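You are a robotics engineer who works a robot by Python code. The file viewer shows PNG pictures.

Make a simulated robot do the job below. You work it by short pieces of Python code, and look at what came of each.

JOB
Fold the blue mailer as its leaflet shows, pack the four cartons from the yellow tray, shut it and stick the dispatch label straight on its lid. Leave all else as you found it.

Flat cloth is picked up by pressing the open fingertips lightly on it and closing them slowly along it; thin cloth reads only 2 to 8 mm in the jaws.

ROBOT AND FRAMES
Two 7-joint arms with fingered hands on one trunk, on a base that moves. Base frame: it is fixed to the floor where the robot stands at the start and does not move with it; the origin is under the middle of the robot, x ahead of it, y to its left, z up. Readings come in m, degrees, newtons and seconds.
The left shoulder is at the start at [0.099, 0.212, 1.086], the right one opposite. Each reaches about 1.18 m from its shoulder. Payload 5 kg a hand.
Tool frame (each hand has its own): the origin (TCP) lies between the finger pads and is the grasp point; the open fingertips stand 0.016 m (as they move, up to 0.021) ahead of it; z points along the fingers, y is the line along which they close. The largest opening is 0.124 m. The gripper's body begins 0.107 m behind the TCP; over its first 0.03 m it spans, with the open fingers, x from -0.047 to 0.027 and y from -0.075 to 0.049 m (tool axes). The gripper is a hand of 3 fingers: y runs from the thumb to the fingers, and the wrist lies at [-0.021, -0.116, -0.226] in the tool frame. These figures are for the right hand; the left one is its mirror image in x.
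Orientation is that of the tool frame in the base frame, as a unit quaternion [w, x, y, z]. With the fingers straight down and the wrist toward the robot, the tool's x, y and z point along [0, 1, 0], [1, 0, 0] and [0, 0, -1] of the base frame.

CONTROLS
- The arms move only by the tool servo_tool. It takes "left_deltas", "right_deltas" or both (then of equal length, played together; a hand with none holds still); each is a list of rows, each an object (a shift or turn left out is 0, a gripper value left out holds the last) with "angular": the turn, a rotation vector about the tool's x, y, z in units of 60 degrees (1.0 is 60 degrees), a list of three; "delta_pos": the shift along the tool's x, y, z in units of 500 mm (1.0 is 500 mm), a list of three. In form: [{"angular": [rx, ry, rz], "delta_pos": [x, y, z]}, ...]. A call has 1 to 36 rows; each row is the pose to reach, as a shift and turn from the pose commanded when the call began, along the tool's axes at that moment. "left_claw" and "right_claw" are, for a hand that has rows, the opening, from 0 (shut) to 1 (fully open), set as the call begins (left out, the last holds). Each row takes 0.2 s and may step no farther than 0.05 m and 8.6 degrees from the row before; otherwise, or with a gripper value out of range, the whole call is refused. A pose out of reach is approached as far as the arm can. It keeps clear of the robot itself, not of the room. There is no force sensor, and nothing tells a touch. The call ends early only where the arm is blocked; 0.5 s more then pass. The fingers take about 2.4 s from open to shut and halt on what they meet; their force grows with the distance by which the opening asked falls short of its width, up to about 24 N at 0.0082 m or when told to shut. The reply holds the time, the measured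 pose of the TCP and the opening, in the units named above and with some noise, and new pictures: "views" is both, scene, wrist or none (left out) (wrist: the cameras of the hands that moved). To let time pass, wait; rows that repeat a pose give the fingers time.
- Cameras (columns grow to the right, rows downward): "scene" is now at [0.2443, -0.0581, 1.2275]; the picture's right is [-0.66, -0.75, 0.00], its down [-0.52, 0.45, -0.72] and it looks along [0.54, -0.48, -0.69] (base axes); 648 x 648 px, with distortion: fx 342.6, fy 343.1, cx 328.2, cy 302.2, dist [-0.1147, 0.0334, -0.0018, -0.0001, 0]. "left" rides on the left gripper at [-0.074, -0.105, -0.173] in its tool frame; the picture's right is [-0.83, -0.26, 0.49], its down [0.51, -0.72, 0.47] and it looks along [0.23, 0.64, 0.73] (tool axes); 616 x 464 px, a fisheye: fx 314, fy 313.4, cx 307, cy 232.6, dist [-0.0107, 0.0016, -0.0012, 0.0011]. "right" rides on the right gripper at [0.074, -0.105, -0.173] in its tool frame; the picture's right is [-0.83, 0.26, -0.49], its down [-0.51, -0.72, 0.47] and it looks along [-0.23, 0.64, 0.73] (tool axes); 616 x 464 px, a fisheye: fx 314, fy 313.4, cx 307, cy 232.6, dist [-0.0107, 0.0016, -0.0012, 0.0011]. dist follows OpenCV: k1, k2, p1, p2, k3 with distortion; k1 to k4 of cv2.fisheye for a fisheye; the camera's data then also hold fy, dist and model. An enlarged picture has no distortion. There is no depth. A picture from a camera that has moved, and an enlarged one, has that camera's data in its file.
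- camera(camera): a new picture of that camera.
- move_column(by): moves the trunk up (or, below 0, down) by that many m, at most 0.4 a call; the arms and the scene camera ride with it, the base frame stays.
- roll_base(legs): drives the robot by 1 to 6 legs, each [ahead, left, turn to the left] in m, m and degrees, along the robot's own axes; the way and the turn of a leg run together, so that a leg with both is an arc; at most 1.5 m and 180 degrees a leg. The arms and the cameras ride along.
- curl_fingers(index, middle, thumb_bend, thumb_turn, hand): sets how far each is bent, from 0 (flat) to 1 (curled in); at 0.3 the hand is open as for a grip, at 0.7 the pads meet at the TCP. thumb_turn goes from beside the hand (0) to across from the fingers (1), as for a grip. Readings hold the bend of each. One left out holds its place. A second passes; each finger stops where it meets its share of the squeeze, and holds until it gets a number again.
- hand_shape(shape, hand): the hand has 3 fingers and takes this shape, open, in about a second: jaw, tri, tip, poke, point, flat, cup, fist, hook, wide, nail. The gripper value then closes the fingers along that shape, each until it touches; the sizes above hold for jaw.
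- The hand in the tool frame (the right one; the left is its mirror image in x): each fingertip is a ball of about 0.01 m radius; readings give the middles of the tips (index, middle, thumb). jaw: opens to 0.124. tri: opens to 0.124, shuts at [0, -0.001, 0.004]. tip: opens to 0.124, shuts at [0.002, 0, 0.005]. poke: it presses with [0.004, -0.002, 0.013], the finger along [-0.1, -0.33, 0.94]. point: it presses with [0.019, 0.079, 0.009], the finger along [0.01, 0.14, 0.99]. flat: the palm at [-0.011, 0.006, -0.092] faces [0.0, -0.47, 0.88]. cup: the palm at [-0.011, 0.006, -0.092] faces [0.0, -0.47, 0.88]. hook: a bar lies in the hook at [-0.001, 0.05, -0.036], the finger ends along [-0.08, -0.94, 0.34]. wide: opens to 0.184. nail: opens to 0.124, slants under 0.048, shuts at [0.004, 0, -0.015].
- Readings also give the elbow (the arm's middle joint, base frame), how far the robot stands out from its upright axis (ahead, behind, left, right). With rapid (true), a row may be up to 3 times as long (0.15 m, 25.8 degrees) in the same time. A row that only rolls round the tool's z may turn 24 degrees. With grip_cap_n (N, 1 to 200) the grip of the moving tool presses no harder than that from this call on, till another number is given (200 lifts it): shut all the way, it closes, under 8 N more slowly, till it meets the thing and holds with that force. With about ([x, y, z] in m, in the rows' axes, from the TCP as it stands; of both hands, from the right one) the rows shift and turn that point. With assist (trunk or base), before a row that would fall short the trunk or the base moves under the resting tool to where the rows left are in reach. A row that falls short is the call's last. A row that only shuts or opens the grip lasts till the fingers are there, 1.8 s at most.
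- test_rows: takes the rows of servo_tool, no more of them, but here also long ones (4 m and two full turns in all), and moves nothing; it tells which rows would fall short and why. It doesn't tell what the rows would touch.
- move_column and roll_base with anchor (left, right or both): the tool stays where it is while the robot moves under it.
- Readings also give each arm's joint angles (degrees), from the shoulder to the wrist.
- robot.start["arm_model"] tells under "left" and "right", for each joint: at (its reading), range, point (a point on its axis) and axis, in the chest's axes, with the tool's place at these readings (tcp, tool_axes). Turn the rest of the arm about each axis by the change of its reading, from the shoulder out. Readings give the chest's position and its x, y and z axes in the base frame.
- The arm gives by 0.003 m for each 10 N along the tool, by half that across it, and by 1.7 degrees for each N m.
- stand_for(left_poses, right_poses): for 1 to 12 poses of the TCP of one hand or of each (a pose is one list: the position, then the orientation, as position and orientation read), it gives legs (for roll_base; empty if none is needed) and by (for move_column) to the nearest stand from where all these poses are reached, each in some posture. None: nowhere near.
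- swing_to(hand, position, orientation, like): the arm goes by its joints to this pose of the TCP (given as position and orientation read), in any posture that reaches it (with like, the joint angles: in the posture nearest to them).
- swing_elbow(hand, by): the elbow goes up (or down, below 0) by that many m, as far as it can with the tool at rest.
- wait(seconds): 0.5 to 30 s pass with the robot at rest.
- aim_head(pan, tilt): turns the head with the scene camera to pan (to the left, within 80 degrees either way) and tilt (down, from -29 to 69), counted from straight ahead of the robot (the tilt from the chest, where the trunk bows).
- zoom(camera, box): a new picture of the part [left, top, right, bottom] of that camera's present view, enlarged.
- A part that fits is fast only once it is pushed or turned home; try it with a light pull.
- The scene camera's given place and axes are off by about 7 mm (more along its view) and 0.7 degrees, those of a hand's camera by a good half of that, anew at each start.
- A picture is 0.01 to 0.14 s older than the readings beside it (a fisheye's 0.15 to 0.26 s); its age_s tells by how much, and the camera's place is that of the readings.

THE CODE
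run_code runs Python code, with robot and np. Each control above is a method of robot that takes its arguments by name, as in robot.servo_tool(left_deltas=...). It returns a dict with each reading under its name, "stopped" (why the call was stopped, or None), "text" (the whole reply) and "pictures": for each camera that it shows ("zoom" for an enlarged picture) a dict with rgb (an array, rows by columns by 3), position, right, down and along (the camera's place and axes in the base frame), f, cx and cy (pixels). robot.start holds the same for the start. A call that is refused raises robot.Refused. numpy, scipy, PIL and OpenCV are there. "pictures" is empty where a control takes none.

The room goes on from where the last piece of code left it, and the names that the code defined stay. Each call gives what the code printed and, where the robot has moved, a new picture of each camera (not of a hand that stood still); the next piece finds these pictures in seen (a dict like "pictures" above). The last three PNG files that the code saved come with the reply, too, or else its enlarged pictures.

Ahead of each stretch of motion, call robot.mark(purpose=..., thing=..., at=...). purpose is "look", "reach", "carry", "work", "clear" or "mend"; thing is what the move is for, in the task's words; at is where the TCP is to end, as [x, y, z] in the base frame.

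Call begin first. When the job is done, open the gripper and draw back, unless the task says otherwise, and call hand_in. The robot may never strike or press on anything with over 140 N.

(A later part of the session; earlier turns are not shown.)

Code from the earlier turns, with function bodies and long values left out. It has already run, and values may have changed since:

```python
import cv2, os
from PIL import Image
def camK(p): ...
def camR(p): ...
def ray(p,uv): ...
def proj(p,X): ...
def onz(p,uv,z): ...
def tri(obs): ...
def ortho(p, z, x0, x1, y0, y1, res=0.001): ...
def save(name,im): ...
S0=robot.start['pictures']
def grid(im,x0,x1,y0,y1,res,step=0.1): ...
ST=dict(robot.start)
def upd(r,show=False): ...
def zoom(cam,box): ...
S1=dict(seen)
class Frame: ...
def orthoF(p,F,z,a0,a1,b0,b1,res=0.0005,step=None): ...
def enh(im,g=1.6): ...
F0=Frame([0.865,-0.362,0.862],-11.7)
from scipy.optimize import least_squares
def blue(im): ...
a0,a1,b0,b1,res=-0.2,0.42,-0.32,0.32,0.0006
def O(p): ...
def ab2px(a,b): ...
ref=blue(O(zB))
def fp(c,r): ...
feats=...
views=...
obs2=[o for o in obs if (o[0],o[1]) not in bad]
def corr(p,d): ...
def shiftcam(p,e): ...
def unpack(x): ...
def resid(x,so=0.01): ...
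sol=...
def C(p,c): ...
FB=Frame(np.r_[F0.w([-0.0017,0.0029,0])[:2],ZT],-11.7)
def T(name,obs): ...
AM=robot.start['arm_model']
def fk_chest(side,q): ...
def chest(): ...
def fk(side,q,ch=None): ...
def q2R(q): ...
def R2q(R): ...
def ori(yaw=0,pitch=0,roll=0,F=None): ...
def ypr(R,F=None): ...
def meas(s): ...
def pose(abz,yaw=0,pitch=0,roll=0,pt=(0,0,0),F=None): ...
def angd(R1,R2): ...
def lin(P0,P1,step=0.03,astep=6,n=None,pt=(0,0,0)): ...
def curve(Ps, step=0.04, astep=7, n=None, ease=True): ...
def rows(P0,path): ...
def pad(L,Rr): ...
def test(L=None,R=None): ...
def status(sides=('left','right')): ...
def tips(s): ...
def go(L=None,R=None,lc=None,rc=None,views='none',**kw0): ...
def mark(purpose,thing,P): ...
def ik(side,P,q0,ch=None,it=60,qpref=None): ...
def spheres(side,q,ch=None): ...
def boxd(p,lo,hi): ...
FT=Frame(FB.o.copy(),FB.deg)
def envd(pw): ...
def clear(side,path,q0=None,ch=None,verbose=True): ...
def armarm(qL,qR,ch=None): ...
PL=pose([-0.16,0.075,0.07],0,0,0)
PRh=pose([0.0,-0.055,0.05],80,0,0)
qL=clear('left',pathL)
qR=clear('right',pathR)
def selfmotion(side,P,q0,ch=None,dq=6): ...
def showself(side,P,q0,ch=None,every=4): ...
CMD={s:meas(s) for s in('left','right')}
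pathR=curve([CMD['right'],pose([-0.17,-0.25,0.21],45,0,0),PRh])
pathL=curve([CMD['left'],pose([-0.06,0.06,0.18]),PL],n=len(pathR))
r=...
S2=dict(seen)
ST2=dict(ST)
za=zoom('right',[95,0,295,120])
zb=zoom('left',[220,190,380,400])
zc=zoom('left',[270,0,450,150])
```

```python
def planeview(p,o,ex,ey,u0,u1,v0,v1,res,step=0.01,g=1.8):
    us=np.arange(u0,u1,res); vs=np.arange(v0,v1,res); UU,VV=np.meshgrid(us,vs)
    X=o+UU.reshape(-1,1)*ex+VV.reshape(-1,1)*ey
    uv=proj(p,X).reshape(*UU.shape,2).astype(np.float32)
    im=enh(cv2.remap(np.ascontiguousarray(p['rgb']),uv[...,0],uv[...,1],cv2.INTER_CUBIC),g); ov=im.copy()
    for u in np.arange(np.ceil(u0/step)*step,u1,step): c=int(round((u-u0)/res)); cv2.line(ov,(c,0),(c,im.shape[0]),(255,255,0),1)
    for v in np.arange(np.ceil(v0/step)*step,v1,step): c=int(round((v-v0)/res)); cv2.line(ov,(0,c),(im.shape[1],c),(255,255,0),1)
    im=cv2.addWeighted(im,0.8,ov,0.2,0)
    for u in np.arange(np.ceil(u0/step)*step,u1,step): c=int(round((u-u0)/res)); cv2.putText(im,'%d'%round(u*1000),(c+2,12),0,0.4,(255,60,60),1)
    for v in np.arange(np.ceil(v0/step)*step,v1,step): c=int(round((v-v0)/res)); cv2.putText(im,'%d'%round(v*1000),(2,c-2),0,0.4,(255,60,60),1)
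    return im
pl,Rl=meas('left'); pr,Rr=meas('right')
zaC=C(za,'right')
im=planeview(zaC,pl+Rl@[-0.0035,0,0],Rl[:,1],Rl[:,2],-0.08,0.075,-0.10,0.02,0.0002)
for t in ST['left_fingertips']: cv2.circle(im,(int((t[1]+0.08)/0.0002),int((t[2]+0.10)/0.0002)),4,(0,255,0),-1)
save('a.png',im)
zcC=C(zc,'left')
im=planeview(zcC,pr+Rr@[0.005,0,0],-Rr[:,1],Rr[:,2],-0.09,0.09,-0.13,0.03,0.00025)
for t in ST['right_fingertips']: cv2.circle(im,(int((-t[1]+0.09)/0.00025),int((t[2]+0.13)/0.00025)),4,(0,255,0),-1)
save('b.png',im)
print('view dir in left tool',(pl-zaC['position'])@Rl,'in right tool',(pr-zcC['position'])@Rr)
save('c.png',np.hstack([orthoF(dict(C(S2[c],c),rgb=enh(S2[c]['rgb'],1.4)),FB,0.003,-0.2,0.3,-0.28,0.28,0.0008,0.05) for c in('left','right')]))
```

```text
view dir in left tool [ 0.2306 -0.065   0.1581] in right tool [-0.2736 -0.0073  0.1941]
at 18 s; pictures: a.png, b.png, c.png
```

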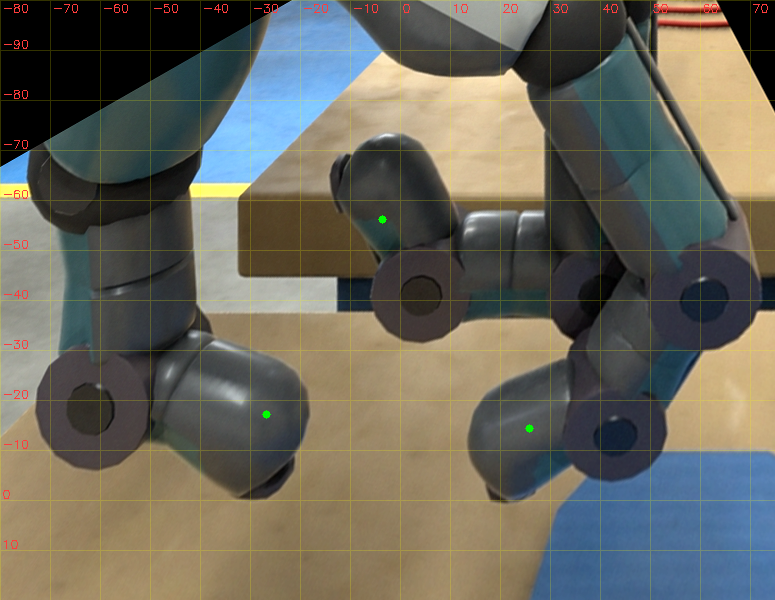

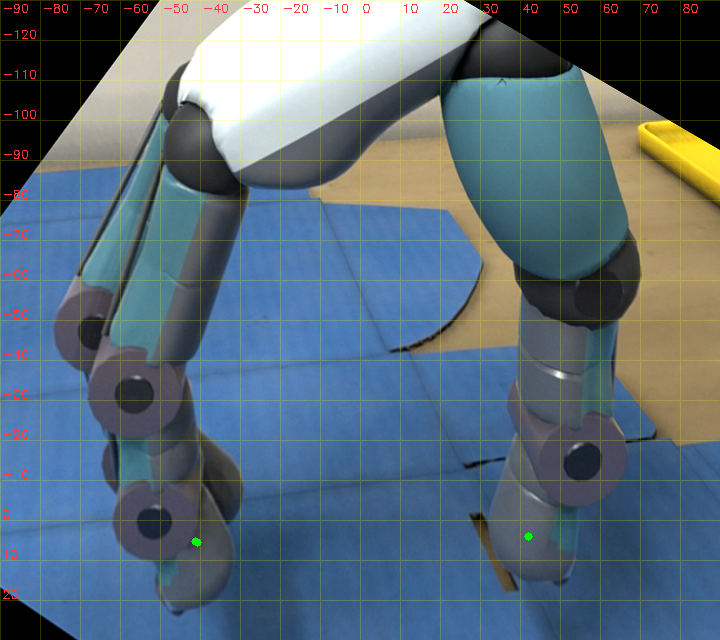

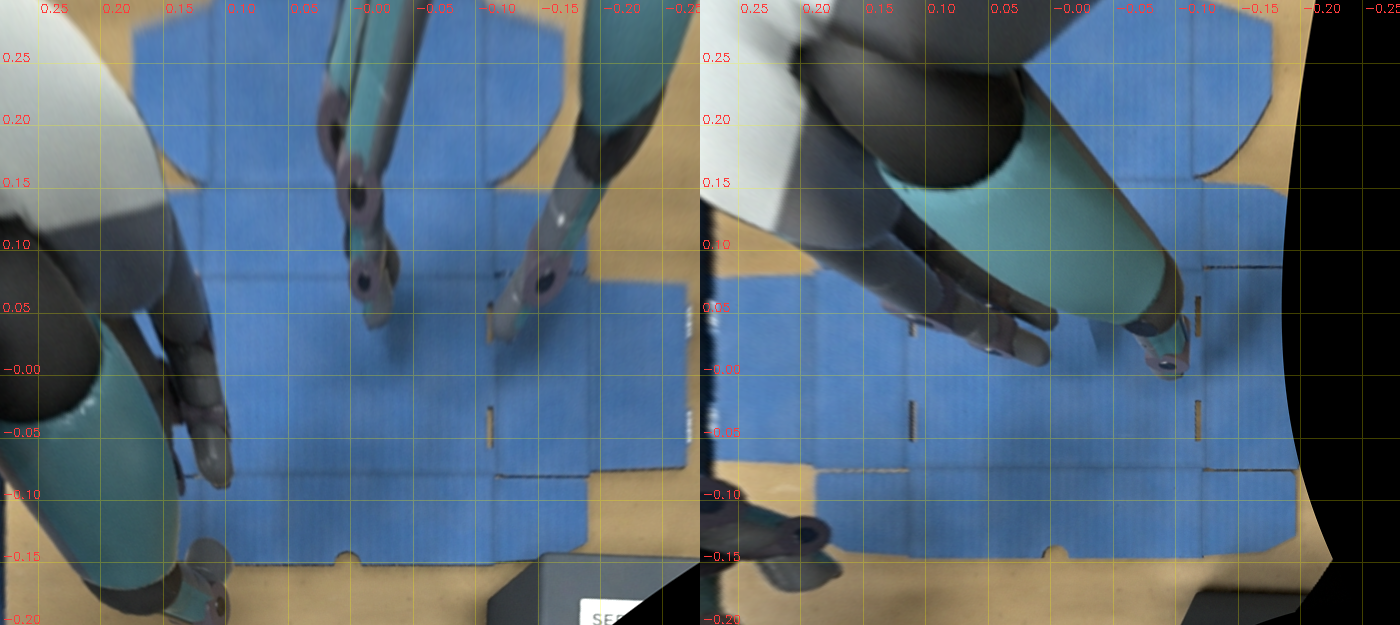

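```python
def matchview(n,p,thr=0.9):
    o=O(p); bm=blue(o); valid=o.sum(-1)>30; out=[]; ob=[]
    for i,(a,b) in enumerate(feats):
        u,v=ab2px(a,b); u=int(round(u)); v=int(round(v)); h=32; s=42
        if min(u,v)<h+1: continue
        t=cv2.GaussianBlur(ref,(0,0),1.0)[v-h:v+h+1,u-h:u+h+1]
        pd=cv2.copyMakeBorder(bm,s,s,s,s,cv2.BORDER_REPLICATE)
        w=pd[v-h:v+h+1+2*s,u-h:u+h+1+2*s]
        m=cv2.matchTemplate(w,t,cv2.TM_CCOEFF_NORMED); _,mx,_,loc=cv2.minMaxLoc(m)
        if mx<thr or min(loc)==0 or max(loc)==2*s: continue
        du,dv=loc[0]-s,loc[1]-s
        if not valid[max(v+dv-h,0):v+dv+h,max(u+du-h,0):u+du+h].all(): continue
        X=F0.w([a1-(v+dv)*res,b1-(u+du)*res,0.003])
        ob.append((n,i,proj(p,X)[0])); out.append((i,du,dv,round(mx,2)))
    print(n,out); return ob
views['l2']=(S2['left'],'left'); views['r2']=(S2['right'],'right')
obs3=obs2+matchview('l2',S2['left'],0.92)+matchview('r2',S2['right'],0.92)
TL=np.array(ST2['left_fingertips'])@Rl.T+pl; TR=np.array(ST2['right_fingertips'])@Rr.T+pr
tipobs=[(za,'right',TL[2],(266,337),5),(za,'right',TL[0],(415,421),5),(za,'right',TL[1],(363,213),5),(zb,'left',TL[2],(318,357),4),(zb,'left',TL[0],(272,175),4),(zc,'left',TR[0],(222,548),5),(zc,'left',TR[2],(436,420),5),
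 (S2['right'],'right',TR[0],(315,241),1.5)]
def resid2(x):
    D,z,e,P=unpack(x); r=[]
    cams={n:(shiftcam(corr(p,D[c]),e) if n[1]=='0' else corr(p,D[c])) for n,(p,c) in views.items()}
    for n,i,uv in obs3:
        X=F0.w([P[i,0],P[i,1],0]); X[2]=z
        r+=list((proj(cams[n],X)[0]-uv)/(0.8 if n in('s1','l2','r2') else 0.5))
    for p,c,X,uv,sg in tipobs: r+=list((proj(corr(p,D[c]),X)[0]-uv)/sg)
    r+=list(D['scene']/np.array([.004,.004,.008,.007,.007,.007]))
    for c in('left','right'): r+=list(D[c]/np.array([.0025,.0025,.005,.004,.004,.004]))
    r+=list(e/0.01)
    return np.array(r)
sol2=least_squares(resid2,sol.x,loss='soft_l1',x_scale=0.01)
D,z,e,P=unpack(sol2.x); cov=np.linalg.pinv(sol2.jac.T@sol2.jac)
print('cost',sol2.cost,'z',z,np.sqrt(cov[18,18]),'e',e); print(D); print(P[:4],P[:4].mean(0))
for p,c,X,uv,sg in tipobs: print(c,proj(corr(p,D[c]),X)[0]-uv)
print(P)
```

```text
l2 [(3, -23, 21, 0.99), (6, -36, 29, 0.99), (7, -34, 16, 0.99), (15, -13, 13, 1.0), (17, -29, 30, 0.96), (19, -27, 16, 1.0), (21, -25, 40, 0.97)]
r2 [(1, -4, 12, 0.96), (3, -9, 9, 0.99), (12, -17, 26, 1.0), (14, -15, 32, 0.99), (15, -4, 6, 1.0), (18, -5, 11, 0.97), (21, -13, 19, 0.99), (23, -15, 27, 1.0)]
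cost 40.57875581954208 z 0.8512326084401081 0.0011167655748095763 e [-0.0009 -0.0016 -0.0002]
{'scene': array([-0.0083,  0.0015, -0.0031, -0.0096,  0.0016, -0.0063]), 'left': array([ 0.0011,  0.0007, -0.0028,  0.0023, -0.0001,  0.0023]), 'right': array([-0.0004,  0.0037,  0.0042, -0.0092, -0.0028,  0.0019])}
[[ 0.047   0.1185]
 [-0.0369  0.1189]
 [ 0.0465 -0.111 ]
 [-0.0372 -0.1107]] [0.0048 0.0039]
right [ -0.5642 -11.5352]
right [4.0209 1.8561]
right [ 9.4774 13.2369]
left [-6.9535 -2.2961]
left [-1.1836  3.8992]
left [ 3.417  -0.6971]
left [-3.8846 -0.6832]
right [-0.8984  1.237 ]
[[ 0.047   0.1185]
 [-0.0369  0.1189]
 [ 0.0465 -0.111 ]
 [-0.0372 -0.1107]
 [ 0.0788  0.2747]
 [ 0.3323  0.2816]
 [ 0.0766 -0.2682]
 [-0.07   -0.2671]
 [-0.13    0.1961]
 [ 0.1396  0.1949]
 [ 0.1384 -0.1893]
 [ 0.2838  0.176 ]
 [ 0.2824 -0.1709]
 [ 0.3752  0.1039]
 [ 0.3752 -0.0996]
 [-0.1405  0.005 ]
 [ 0.083   0.1974]
 [ 0.0818 -0.1902]
 [-0.0736  0.1974]
 [-0.0748 -0.1888]
 [ 0.1571  0.1151]
 [ 0.1572 -0.1092]
 [ 0.3081  0.1114]
 [ 0.3079 -0.1067]]
at 18 s; pictures: none, as the robot has not moved
```

```python
CAL={k:v.copy() for k,v in D.items()}
ZT=0.8482
FB=Frame(np.r_[F0.w([0.0047,0.0039,0])[:2],ZT],-11.82); FT=Frame(FB.o.copy(),FB.deg)
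s1=C(S1['scene'],'scene'); s0=shiftcam(C(S0['scene'],'scene'),e); r0=shiftcam(C(S0['right'],'right'),e); r1=C(S1['right'],'right')
T('leaf TL',[(s1,(465.5,287.5)),(s0,(386,60)),(r1,(240,21))]);T('leaf BL',[(s1,(464,421)),(s0,(411,197)),(r1,(154,178))]);T('printer BL top',[(s1,(364,432)),(s0,(333,205))])
for n,uv in [('table FL',(150,541)),('table BL',(218,300)),('other FR',(103,545))]: print(n,FB.l(onz(s1,uv,ZT))[0])
def clearq(side,qs,ch=None):
    best={}
    for i,q in enumerate(qs):
        p,R,_,_=fk(side,q,ch)
        for nm,c,r in spheres(side,q,ch)+[('tcp',p,0.06)]:
            for k,d in envd(c).items():
                if k not in best or d-r<best[k][0]: best[k]=(round(float(d-r),3),nm,i)
    print({k:v for k,v in best.items() if v[0]<0.15})
qnow=np.array(ST['right_joint angles'])
PRh=pose([0.0,-0.055,0.05],80,0,0)
for M,E in ((pose([-0.24,-0.30,0.28],60),pose([-0.10,-0.12,0.24],75)),(pose([-0.26,-0.28,0.24],60),pose([-0.10,-0.12,0.22],75)),(pose([-0.2,-0.22,0.26],70),pose([-0.12,-0.12,0.24],75))):
    qa=clear('right',lin(meas('right'),M),verbose=False)[-1]
    qb,er=ik('right',E,[85,50,-70,100,95,-65,-35])
    qs=[qa+(qb-qa)*t for t in np.linspace(0,1,9)]
    print(qa.round(0),qb.round(0),er<1e-3); print(np.array([FT.l(fk('right',q)[0]) for q in qs]).round(2).tolist()); clearq('right',qs)
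    qq=clear('right',lin(E,PRh),q0=qb); print(FT.l(fk('right',qq[-1])[2][3]))
```

```text
leaf TL [ 0.0159 -0.353   0.2665] [0.0021, 0.0016, 0.0014]
leaf BL [-0.1313 -0.3553  0.0065] [0.0009, 0.0033, 0.0029]
printer BL top [-0.1803 -0.1134  0.0734] [0.0011, 0.0011]
table FL [-0.3265  0.2791  0.    ]
table BL [0.3988 0.278  0.    ]
other FR [-0.33    0.3597  0.    ]
[ -5. 102.  20. 130. 110. -46. -23.] [ 89.  52. -68. 111.  94. -65. -21.] True
[[-0.24, -0.3, 0.28], [-0.23, -0.33, 0.27], [-0.22, -0.35, 0.26], [-0.2, -0.34, 0.24], [-0.18, -0.31, 0.23], [-0.16, -0.27, 0.22], [-0.14, -0.22, 0.22], [-0.12, -0.17, 0.23], [-0.1, -0.12, 0.24]]
{'printer': (0.091, 'tcp', 5), 'leaflet': (0.094, 'tcp', 5)}
right ikerr 0.0000 qend [ 80.  36. -74.  85.  91. -58. -40.] {'leaflet': (np.float64(0.054), 'arm0.17', 7)}
[-0.3247 -0.4716  0.3045]
[ -2. 109.   8. 134. 109. -34. -22.] [ 87.  52. -69. 110.  93. -64. -22.] True
[[-0.26, -0.28, 0.24], [-0.24, -0.32, 0.24], [-0.23, -0.34, 0.23], [-0.21, -0.34, 0.21], [-0.19, -0.31, 0.2], [-0.17, -0.27, 0.2], [-0.14, -0.22, 0.2], [-0.12, -0.17, 0.2], [-0.1, -0.12, 0.22]]
{'table': (0.135, 'tcp', 5), 'printer': (0.065, 'tcp', 5), 'leaflet': (0.087, 'tcp', 5)}
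right ikerr 0.0000 qend [ 80.  36. -74.  85.  91. -58. -40.] {'leaflet': (np.float64(0.054), 'arm0.17', 6)}
[-0.3247 -0.4716  0.3045]
[-26. 117.  35. 125. 119. -36. -32.] [ 88.  54. -68. 114.  94. -65. -19.] True
[[-0.2, -0.22, 0.26], [-0.19, -0.31, 0.27], [-0.2, -0.36, 0.27], [-0.2, -0.38, 0.25], [-0.19, -0.37, 0.23], [-0.17, -0.32, 0.22], [-0.15, -0.25, 0.21], [-0.13, -0.18, 0.22], [-0.12, -0.12, 0.24]]
{'printer': (0.081, 'tcp', 6), 'leaflet': (0.081, 'tcp', 5)}
right ikerr 0.0000 qend [ 80.  36. -74.  85.  91. -58. -40.] {'leaflet': (np.float64(0.054), 'arm0.17', 7)}
[-0.3247 -0.4717  0.3047]
at 18 s; pictures: none, as the robot has not moved
```

```python
def swing(side,P,like):
    r=upd(robot.swing_to(hand=side,position=[float(v) for v in P[0]],orientation=R2q(P[1]),like=[float(v) for v in like]))
    CMD[side]=P if not r.get('stopped') else meas(side)
    return r
M=pose([-0.24,-0.30,0.30],60); E=pose([-0.12,-0.14,0.28],75)
mark('mend','blue mailer',PRh)
CMD['right']=meas('right')
r=go(R=curve([CMD['right'],pose([-0.06,-0.12,0.17],75),M]))
status(['right'])
qb,er=ik('right',E,[88,50,-72,100,95,-65,-30]); print(qb)
r=swing('right',E,qb); print(r['text'][:200]); status(['right'])
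PRh=pose([0.0,-0.055,0.028],80,0,0)
path=curve([CMD['right'],pose([-0.02,-0.065,0.10],80),PRh]); qq=clear('right',path)
```

```text
right tcp [-0.2418 -0.2992  0.302 ] ypr [60.   0.4 -0.2] err mm [-1.8  0.8  2. ] deg 0.5 gap 0.0615 jaw [0.5, 0.5, 0.5, 1.0]
    tips [[0.008, 0.0406, 0.0055], [-0.015, 0.0411, 0.0054], [0.0001, -0.0421, 0.0042]] -> [[-0.2284, -0.2601, 0.2968], [-0.2082, -0.2711, 0.297], [-0.2629, -0.3356, 0.2975]]
    q [-9.0, 98.2, 29.5, 130.0, 109.8, -51.7, -21.0] elbow [-0.62 -0.69  0.54]
[ 92.6765  55.4658 -68.0885 113.5418  98.3001 -67.0905 -20.2431]
t: 27.5
left_position: [0.724, -0.2523, 0.9225]
left_orientation: [0.0, 0.777, 0.63, 0.0]
left_finger_gap: 0.0316
left_shape: nail
left_bend: [0.71, 0.93, 0.5, 1.0]
left_fingertips: [[-0.0034, 0.0252,
right tcp [-0.1206 -0.1404  0.2788] ypr [74.7 -0.1  0.1] err mm [-0.6 -0.4 -1.2] deg 0.3 gap 0.0615 jaw [0.5, 0.5, 0.5, 1.0]
    tips [[0.008, 0.0406, 0.0055], [-0.015, 0.0411, 0.0054], [0.0001, -0.0421, 0.0042]] -> [[-0.1176, -0.0992, 0.2732], [-0.0953, -0.1047, 0.2733], [-0.1318, -0.181, 0.2747]]
    q [90.0, 55.0, -65.2, 113.6, 97.2, -68.6, -19.8] elbow [-0.4  -0.59  0.41]
right ikerr 0.0000 qend [ 78.  35. -73.  84.  90. -57. -42.] {'leaflet': (np.float64(0.048), 'arm0.17', 8)}
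at 28 s; pictures: scene, right
```

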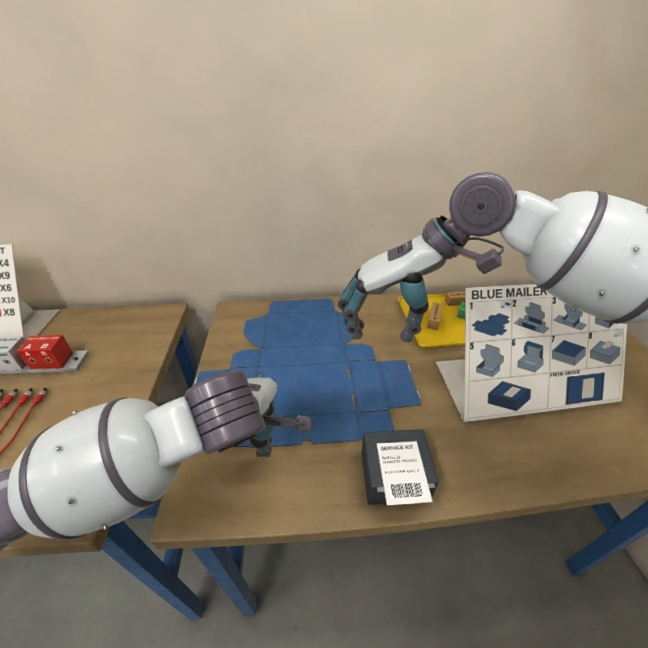

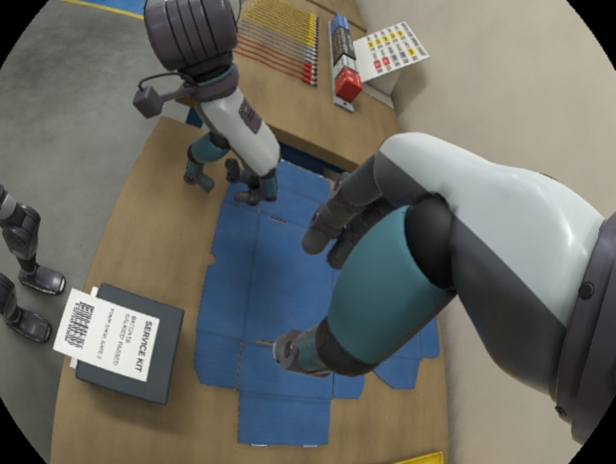

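```python
PRp=pose([0.0,-0.055,0.0165],80,0,0)
mark('reach','blue mailer',PRp)
PRh=pose([0.0,-0.055,0.03],80,0,0)
path=curve([CMD['right'],pose([-0.02,-0.065,0.10],80),PRh])+lin(PRh,PRp,n=3)
r=go(R=path); status(['right'])
r=upd(robot.curl_fingers(index=0.0,middle=0.0,hand='left')); status()
```

```text
right tcp [ 0.0002 -0.0543  0.0217] ypr [80.3  0.2 -0.2] err mm [0.2 0.7 5.2] deg 0.4 gap 0.0616 jaw [0.5, 0.5, 0.5, 1.0]
    tips [[0.008, 0.0406, 0.0055], [-0.0145, 0.0406, 0.0048], [0.0013, -0.0426, 0.0044]] -> [[-0.0008, -0.0129, 0.0163], [0.0214, -0.0167, 0.0171], [-0.0082, -0.096, 0.0172]]
    q [77.5, 34.8, -72.6, 83.5, 90.0, -57.1, -42.3] elbow [-0.33 -0.46  0.28]
left tcp [-0.1659  0.0743  0.075 ] ypr [-0.1 -0.   0. ] err mm [0.6 0.7 0.2] deg 0.2 gap 0.0614 fingers [0.49, 0.81, 0.5, 1.0]
    tips [[-0.0108, 0.0477, -0.0056], [0.0141, 0.0055, -0.032], [-0.003, -0.0267, -0.0172]] -> [[-0.1183, 0.0634, 0.0806], [-0.1604, 0.0884, 0.107], [-0.1926, 0.0714, 0.0922]]
    q [59.1, 42.5, -62.5, 129.1, 22.7, -91.7, 69.0] elbow [-0.43  0.5   0.21]
right tcp [ 0.0004 -0.0543  0.0216] ypr [80.1  0.1 -0.1] err mm [0.4 0.7 5.1] deg 0.2 gap 0.0623 jaw [0.5, 0.5, 0.5, 1.0]
    tips [[0.0085, 0.0411, 0.0052], [-0.016, 0.0408, 0.0048], [-0.0003, -0.0424, 0.004]] -> [[-0.0009, -0.0124, 0.0165], [0.0232, -0.0169, 0.0169], [-0.0065, -0.0961, 0.0175]]
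    q [77.5, 34.8, -72.6, 83.6, 89.9, -57.1, -42.0] elbow [-0.33 -0.46  0.28]
at 31 s; pictures: scene, right, left
```

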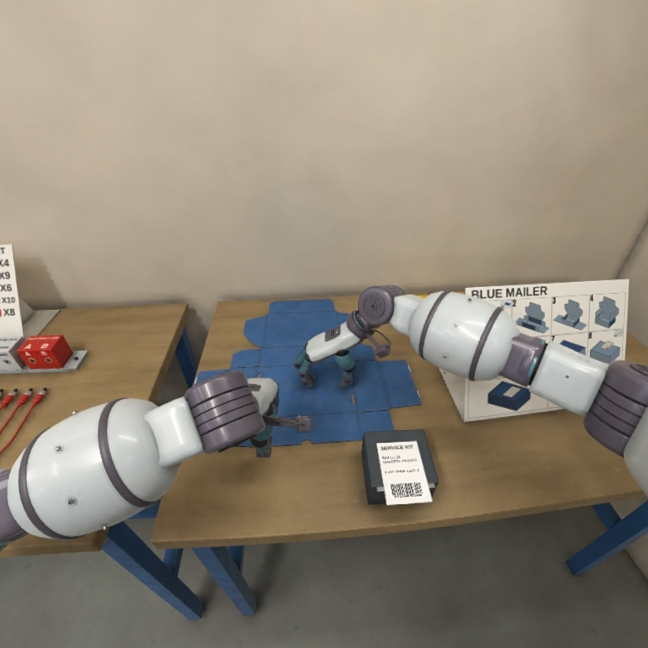

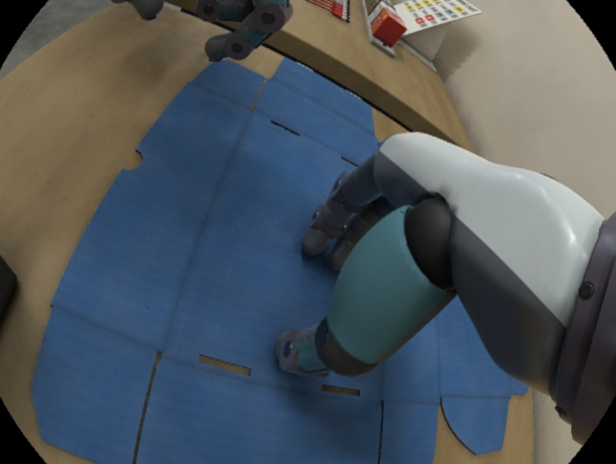

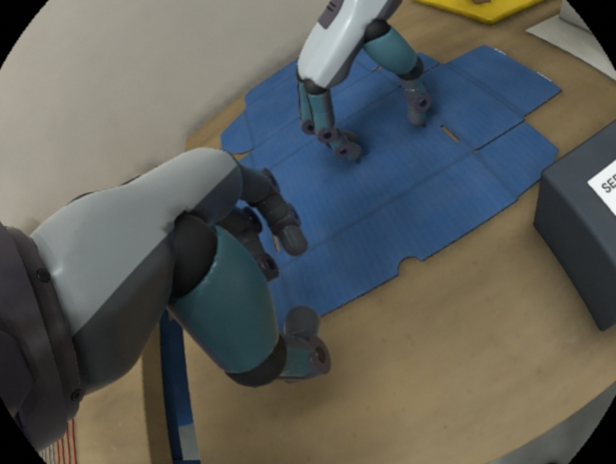

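```python
ZT=0.851
FB=Frame(np.r_[FB.o[:2],ZT],FB.deg); FT=Frame(FB.o.copy(),FB.deg)
NAIL=np.array([-0.003,-0.023,-0.0047]); THB=np.array([-0.003,-0.0267,-0.0172])
Pa=pose([-0.168,0.075,0.012],0,4,0,pt=NAIL)
mark('reach','front wall of the blue mailer',Pa)
r=go(L=lin(CMD['left'],Pa,n=6)); status(['left'])
zz=zoom('right',[60,0,260,150]); zz2=zoom('left',[240,260,380,400])
```

```text
left tcp [-0.1445  0.0782  0.0089] ypr [-0.   3.8 -0. ] err mm [ 0.3  0.2 -0. ] deg 0.2 gap 0.1129 fingers [0.15, 0.38, 0.5, 1.0]
    tips [[-0.0147, 0.1004, -0.0196], [0.0154, 0.0633, -0.0082], [-0.003, -0.0267, -0.0172]] -> [[-0.0456, 0.0634, 0.0352], [-0.0819, 0.0936, 0.0213], [-0.1723, 0.0752, 0.0243]]
    q [54.9, 42.8, -65.4, 123.7, 13.4, -82.7, 69.9] elbow [-0.45  0.51  0.19]
at 33 s; pictures: scene, left, 045_zoom.png, 046_zoom.png
```

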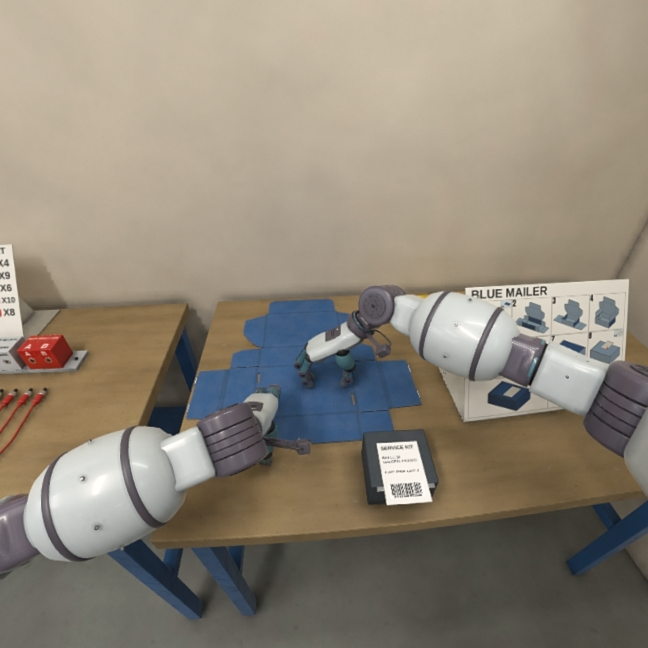

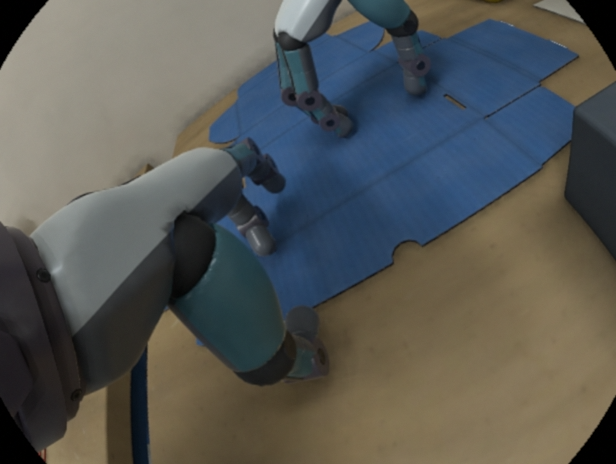

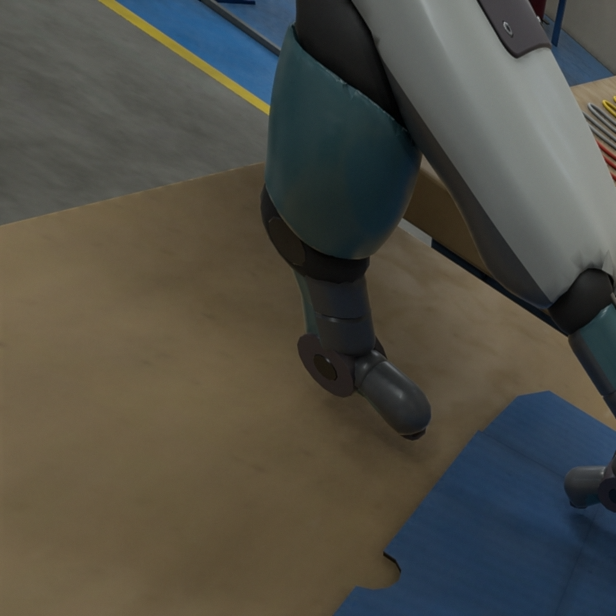

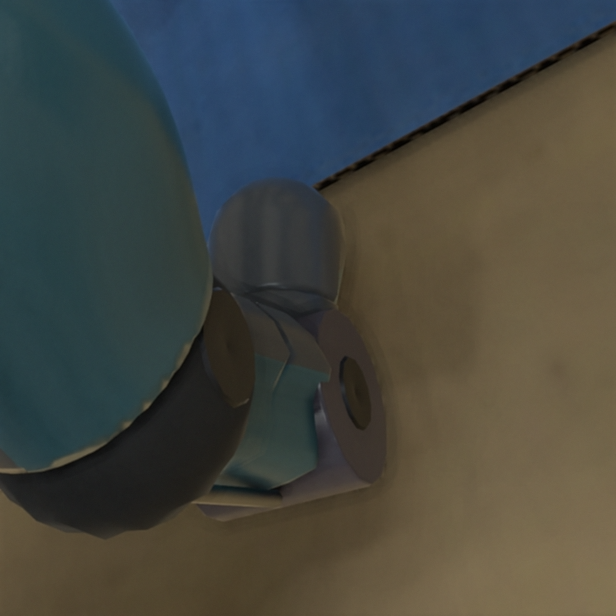

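```python
Pb=pose([-0.165,0.075,-0.001],0,4,0,pt=NAIL)
Pc=pose([-0.144,0.075,-0.001],0,4,0,pt=NAIL)
mark('work','front wall of the blue mailer',Pc)
r=go(L=lin(CMD['left'],Pb,n=4)); status(['left'])
dz=(meas('left')[0]-CMD['left'][0])[2]
if 0.0003<dz<0.004:
    r=go(L=lin(CMD['left'],Pc,n=6)); status()
zz=zoom('right',[120,30,260,170]); zz2=zoom('left',[240,260,380,400])
```

```text
left tcp [-0.1413  0.0789 -0.0036] ypr [-0.1  4.2  0.1] err mm [0.4 0.9 0.5] deg 0.3 gap 0.1262 fingers [0.05, 0.2, 0.5, 1.0]
    tips [[-0.0162, 0.114, -0.0256], [0.0151, 0.0949, -0.009], [-0.003, -0.0267, -0.0172]] -> [[-0.0296, 0.0623, 0.0303], [-0.0473, 0.0937, 0.0124], [-0.1692, 0.0759, 0.0116]]
    q [54.1, 42.5, -65.7, 122.5, 12.1, -81.4, 70.1] elbow [-0.45  0.51  0.19]
left tcp [-0.1219  0.0776 -0.0036] ypr [-0.2  3.8 -0.2] err mm [-1.1 -0.4  0.5] deg 0.3 gap 0.1338 fingers [0.0, 0.07, 0.5, 1.0]
    tips [[-0.0176, 0.1187, -0.0304], [0.0147, 0.1194, -0.0149], [-0.0018, -0.0292, -0.0156]] -> [[-0.0055, 0.0597, 0.0347], [-0.0037, 0.092, 0.0192], [-0.1521, 0.076, 0.01]]
    q [55.8, 41.8, -65.7, 119.8, 13.9, -80.1, 69.2] elbow [-0.45  0.5   0.19]
right tcp [ 0.0011 -0.0546  0.0187] ypr [80.3  0.1 -0.3] err mm [1.1 0.4 5. ] deg 0.4 gap 0.0618 jaw [0.5, 0.5, 0.51, 1.0]
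    tips [[0.0087, 0.0399, 0.0048], [-0.0156, 0.0402, 0.0054], [-0.0015, -0.0418, 0.004]] -> [[-0.0007, -0.0138, 0.0139], [0.0233, -0.0176, 0.0134], [-0.0045, -0.096, 0.0147]]
    q [77.6, 34.8, -72.6, 83.6, 89.9, -57.1, -42.2] elbow [-0.33 -0.46  0.28]
at 36 s; pictures: scene, left, 050_zoom.png, 051_zoom.png
```

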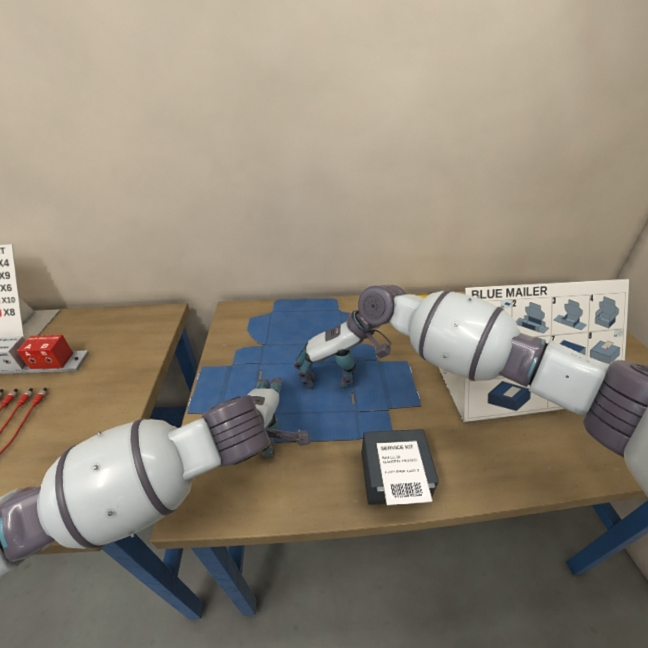

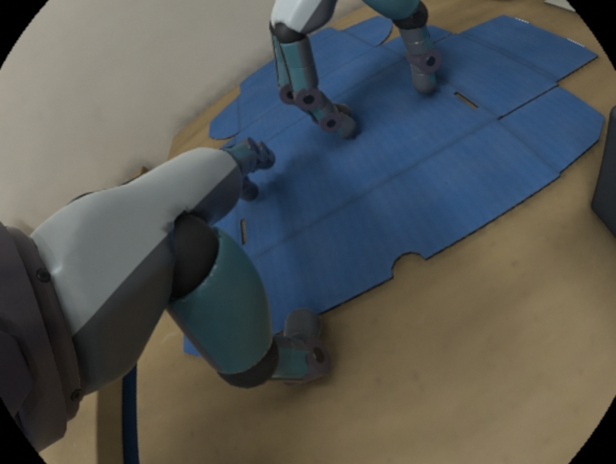

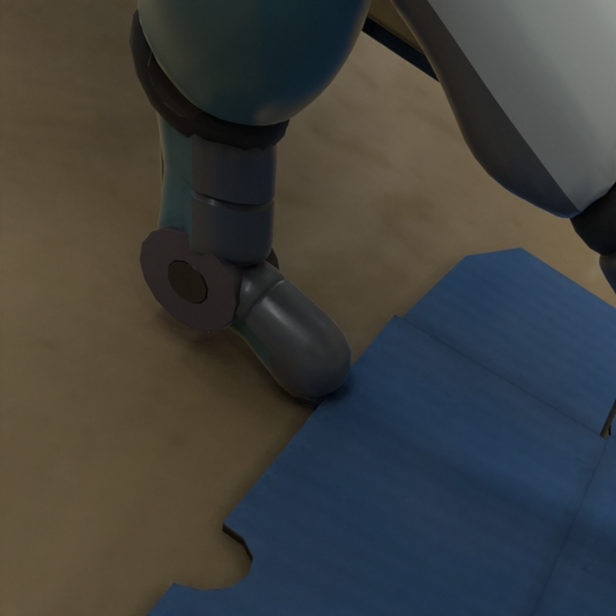

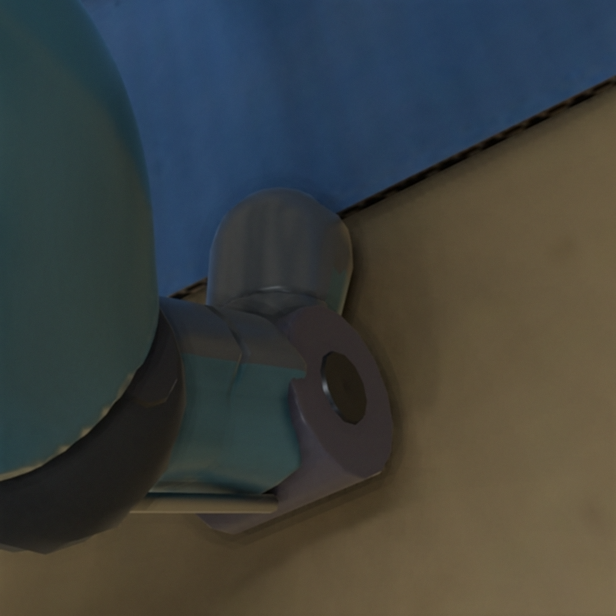

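```python
zz=zoom('right',[165,90,215,140])
pl,Rl=meas('left'); c=C(zz,'right')
tb=FB.w(tips('left')[2]); print(tb, proj(c,tb), (tb-c['position'])@FB.R)
im=planeview(c,FB.w([0,0.076,0]),FB.R[:,0],np.array([0,0,-1.]),-0.19,-0.125,-0.04,0.015,0.0001,step=0.005,g=2.5)
save('a.png',im); save('b.png',enh(zz['rgb'],2.8))
save('c.png',orthoF(dict(C(seen['left'],'left'),rgb=enh(seen['left']['rgb'],1.6)),FB,0.000,-0.2,0.1,-0.28,0.15,0.0005,0.05))
```

```text
[ 0.7371 -0.2536  0.861 ] [[150.4324 128.6503]] [-0.0634  0.2211 -0.177 ]
at 36 s; pictures: a.png, b.png, c.png
```

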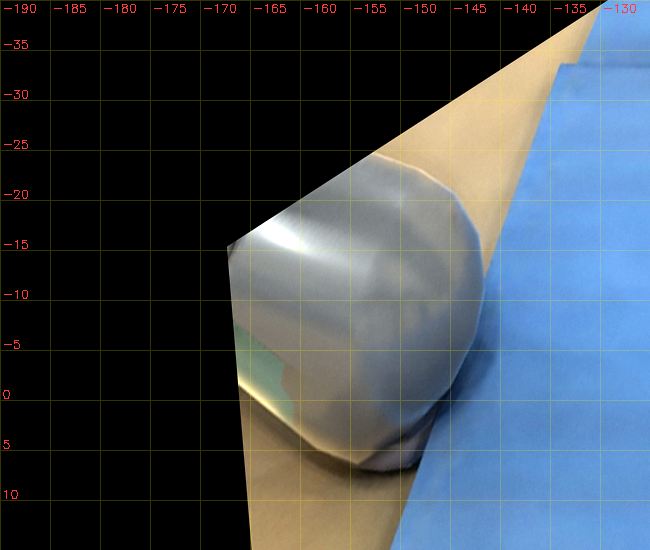

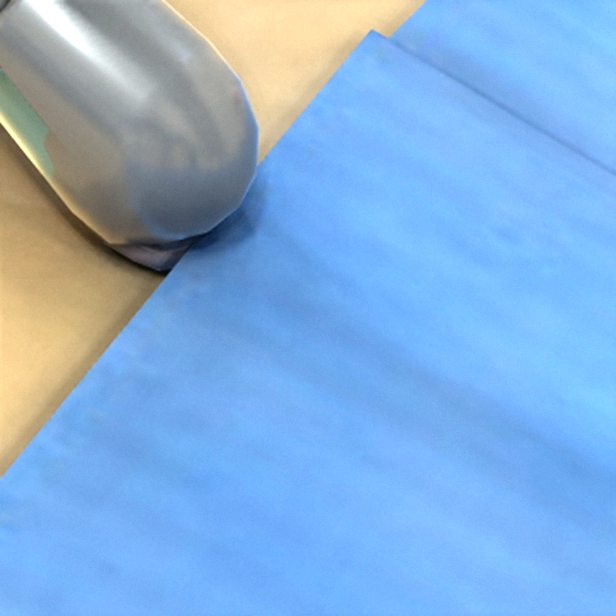

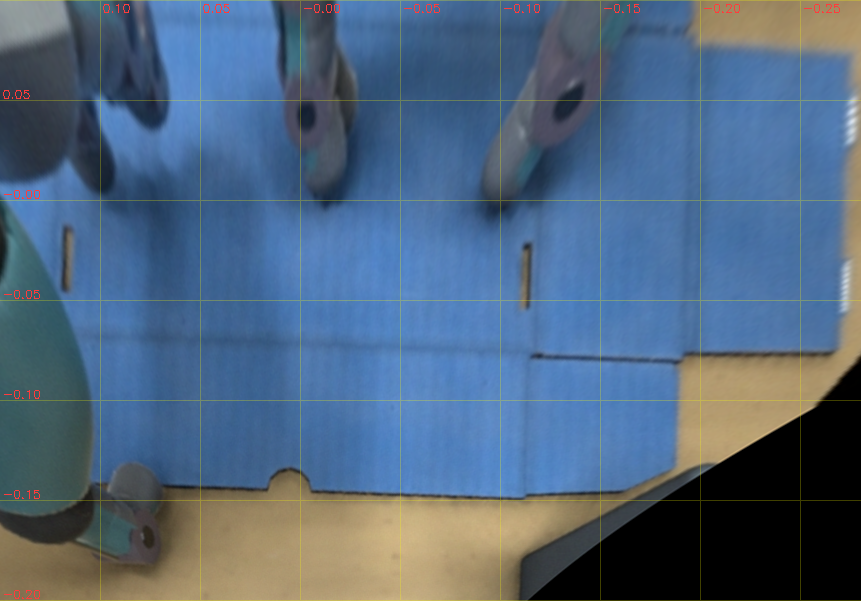

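```python
P0=CMD['left']
def shift(P,d,F=None): return (P[0]+(F or FB).R@np.array(d,float),P[1])
path=[shift(P0,[0.074*(1-np.cos(t)),0,0.074*np.sin(t)]) for t in np.radians([1.5,3,5,8,11,14])]
mark('work','front wall of the blue mailer',path[-1])
r=go(L=path); status()
zz=zoom('right',[110,10,260,160]); zz2=zoom('left',[240,260,380,400])
```

```text
left tcp [-0.1183  0.0784  0.0136] ypr [-0.1  4.   0. ] err mm [ 0.3  0.4 -0.2] deg 0.1 gap 0.1318 fingers [0.0, 0.0, 0.47, 1.0]
    tips [[-0.0176, 0.1187, -0.0304], [0.0139, 0.132, -0.0231], [-0.0027, -0.0276, -0.0168]] -> [[-0.002, 0.0605, 0.0522], [0.0118, 0.092, 0.0458], [-0.147, 0.0757, 0.0284]]
    q [56.7, 41.8, -64.7, 120.9, 15.2, -81.6, 68.5] elbow [-0.44  0.5   0.19]
right tcp [ 0.0015 -0.0544  0.0185] ypr [80.3  0.2 -0.2] err mm [1.5 0.6 4.8] deg 0.4 gap 0.0621 jaw [0.5, 0.5, 0.5, 1.0]
    tips [[0.0087, 0.0399, 0.0048], [-0.0161, 0.04, 0.0049], [0.0009, -0.0417, 0.0032]] -> [[-0.0003, -0.0136, 0.0138], [0.0241, -0.0177, 0.0138], [-0.0064, -0.0954, 0.0152]]
    q [77.6, 34.8, -72.5, 83.5, 90.0, -57.2, -42.4] elbow [-0.33 -0.46  0.28]
at 39 s; pictures: scene, left, 055_zoom.png, 056_zoom.png
```

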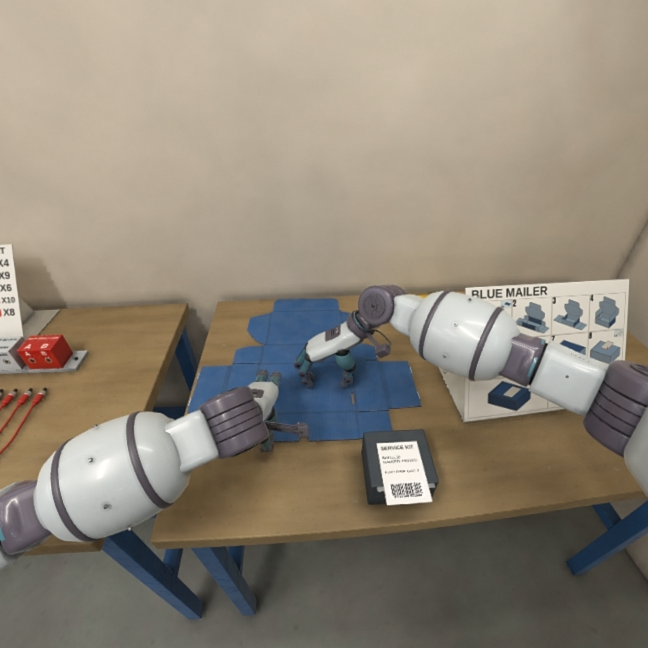

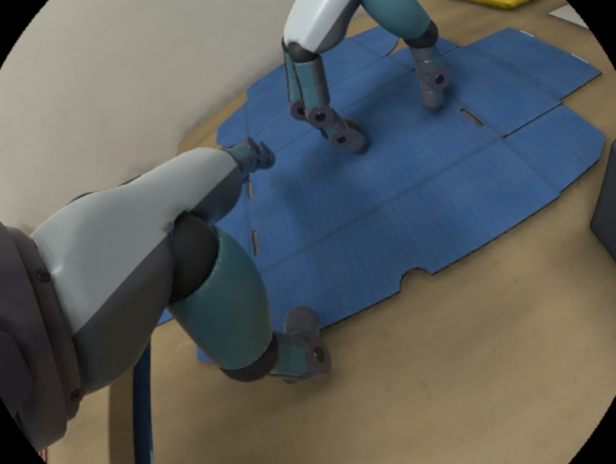

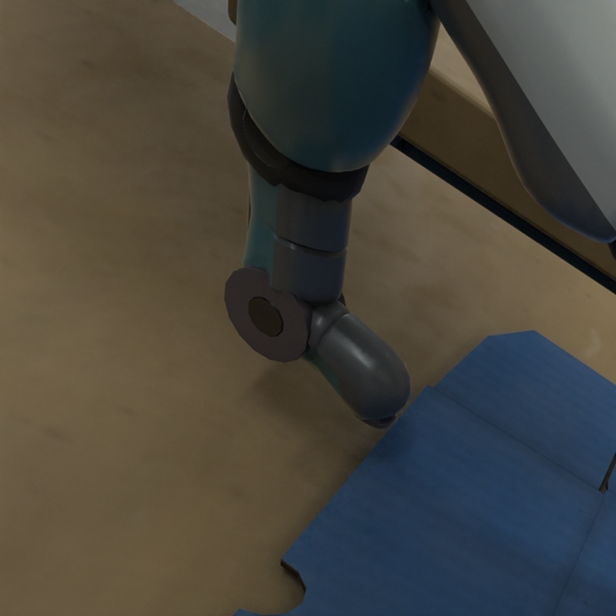

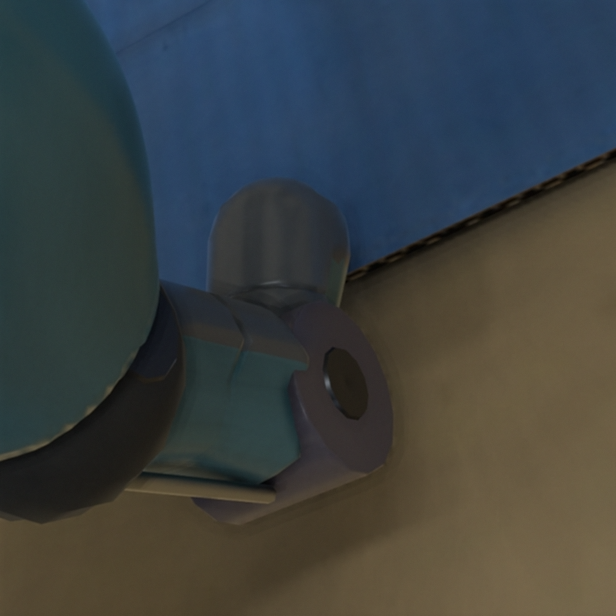

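```python
def cam(c): return C(robot.camera(camera=c)['pictures'][c],c)
def Z(c,box): return C(zoom(c,box),c)
def Zat(c,X,half=50,p=None):
    p=p or C(seen[c],c); u,v=proj(p,FB.w(X))[0]; H,W=p['rgb'].shape[:2]
    u=np.clip(u,half,W-half); v=np.clip(v,half,H-half)
    return Z(c,[u-half,v-half,u+half,v+half])
zl=Zat('left',[-0.145,0.005,0.005],40); zr=Zat('right',[-0.145,0.005,0.005],40)
save('a.png',np.hstack([enh(zl['rgb'],2),enh(zr['rgb'],2)]))
save('b.png',np.hstack([orthoF(dict(C(seen[c],c),rgb=enh(seen[c]['rgb'],1.6)),FB,0.000,-0.2,0.1,-0.22,0.22,0.0006,0.05) for c in('left',)]+[orthoF(dict(cam('right')),FB,0.000,-0.2,0.1,-0.22,0.22,0.0006,0.05)]))
```

```text
at 39 s; pictures: a.png, b.png
```

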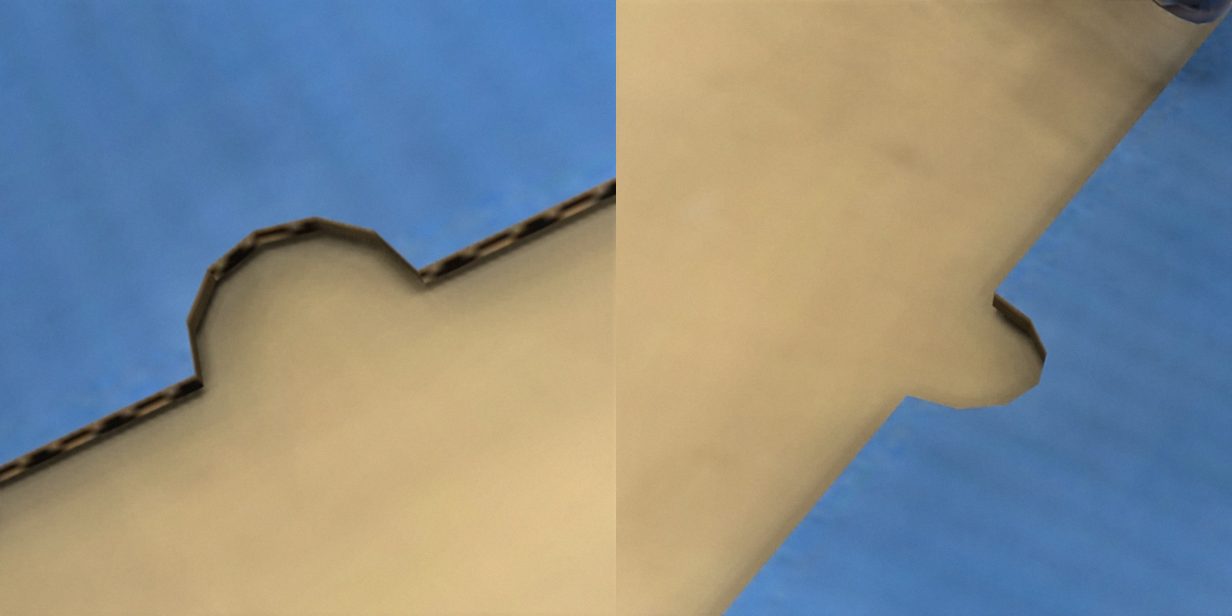

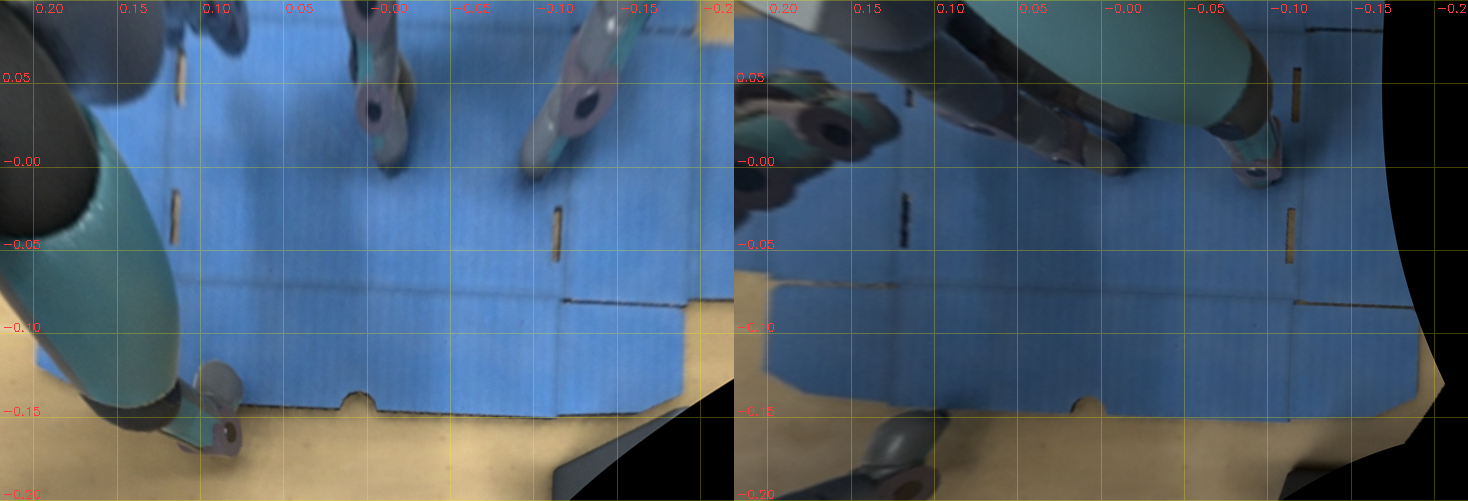

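```python
cr=cam('right'); cl=cam('left')
z1=Zat('right',tips('left')[2],25,cr); z2=Zat('left',tips('right')[2],25,cl); z3=Zat('left',tips('right')[0],25,cl)
save('a.png',np.hstack([enh(z['rgb'],2.5) for z in (z1,z2,z3)]))
print(os.listdir('pics')[:60])
im=np.array(Image.open('pics/014_zoom.png').convert('RGB'))
save('b.png',np.hstack([cv2.resize(enh(im[390:520,520:648],2.2),None,fx=5,fy=5,interpolation=cv2.INTER_CUBIC),cv2.resize(enh(im[300:430,45:175],2.2),None,fx=5,fy=5,interpolation=cv2.INTER_CUBIC)]))
```

```text
['011_zoom.png', '001_scene.png', '050_zoom.json', '021_zoom.png', '020_scene.png', '001_right.png', '007_zoom.json', '057_scene.png', '024_zoom.json', '064_zoom.json', '012_zoom.json', '043_right.json', '004_zoom.png', '013_zoom.json', '019_scene.json', '043_left.json', '047_right.json', '022_zoom.json', '047_scene.json', '008_zoom.png', '034_right.png', '000_scene.png', '034_left.json', '003_zoom.json', '062_left.json', '047_left.png', '005_zoom.png', '023_zoom.png', '052_scene.json', '036_zoom.json', '000_left.json', '065_zoom.json', '029_scene.png', '001_right.json', '000_left.png', '061_right.json', '015_zoom.json', '043_scene.json', '022_zoom.png', '020_scene.json', '002_zoom.json', '029_right.json', '047_scene.png', '050_zoom.png', '000_scene.json', '047_right.png', '052_right.png', '034_right.json', '043_left.png', '051_zoom.json', '020_left.png', '012_zoom.png', '029_left.png', '055_zoom.json', '045_zoom.png', '061_right.png', '029_right.png', '011_zoom.json', '040_right.png', '007_zoom.png']
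at 39 s; pictures: a.png, b.png
```

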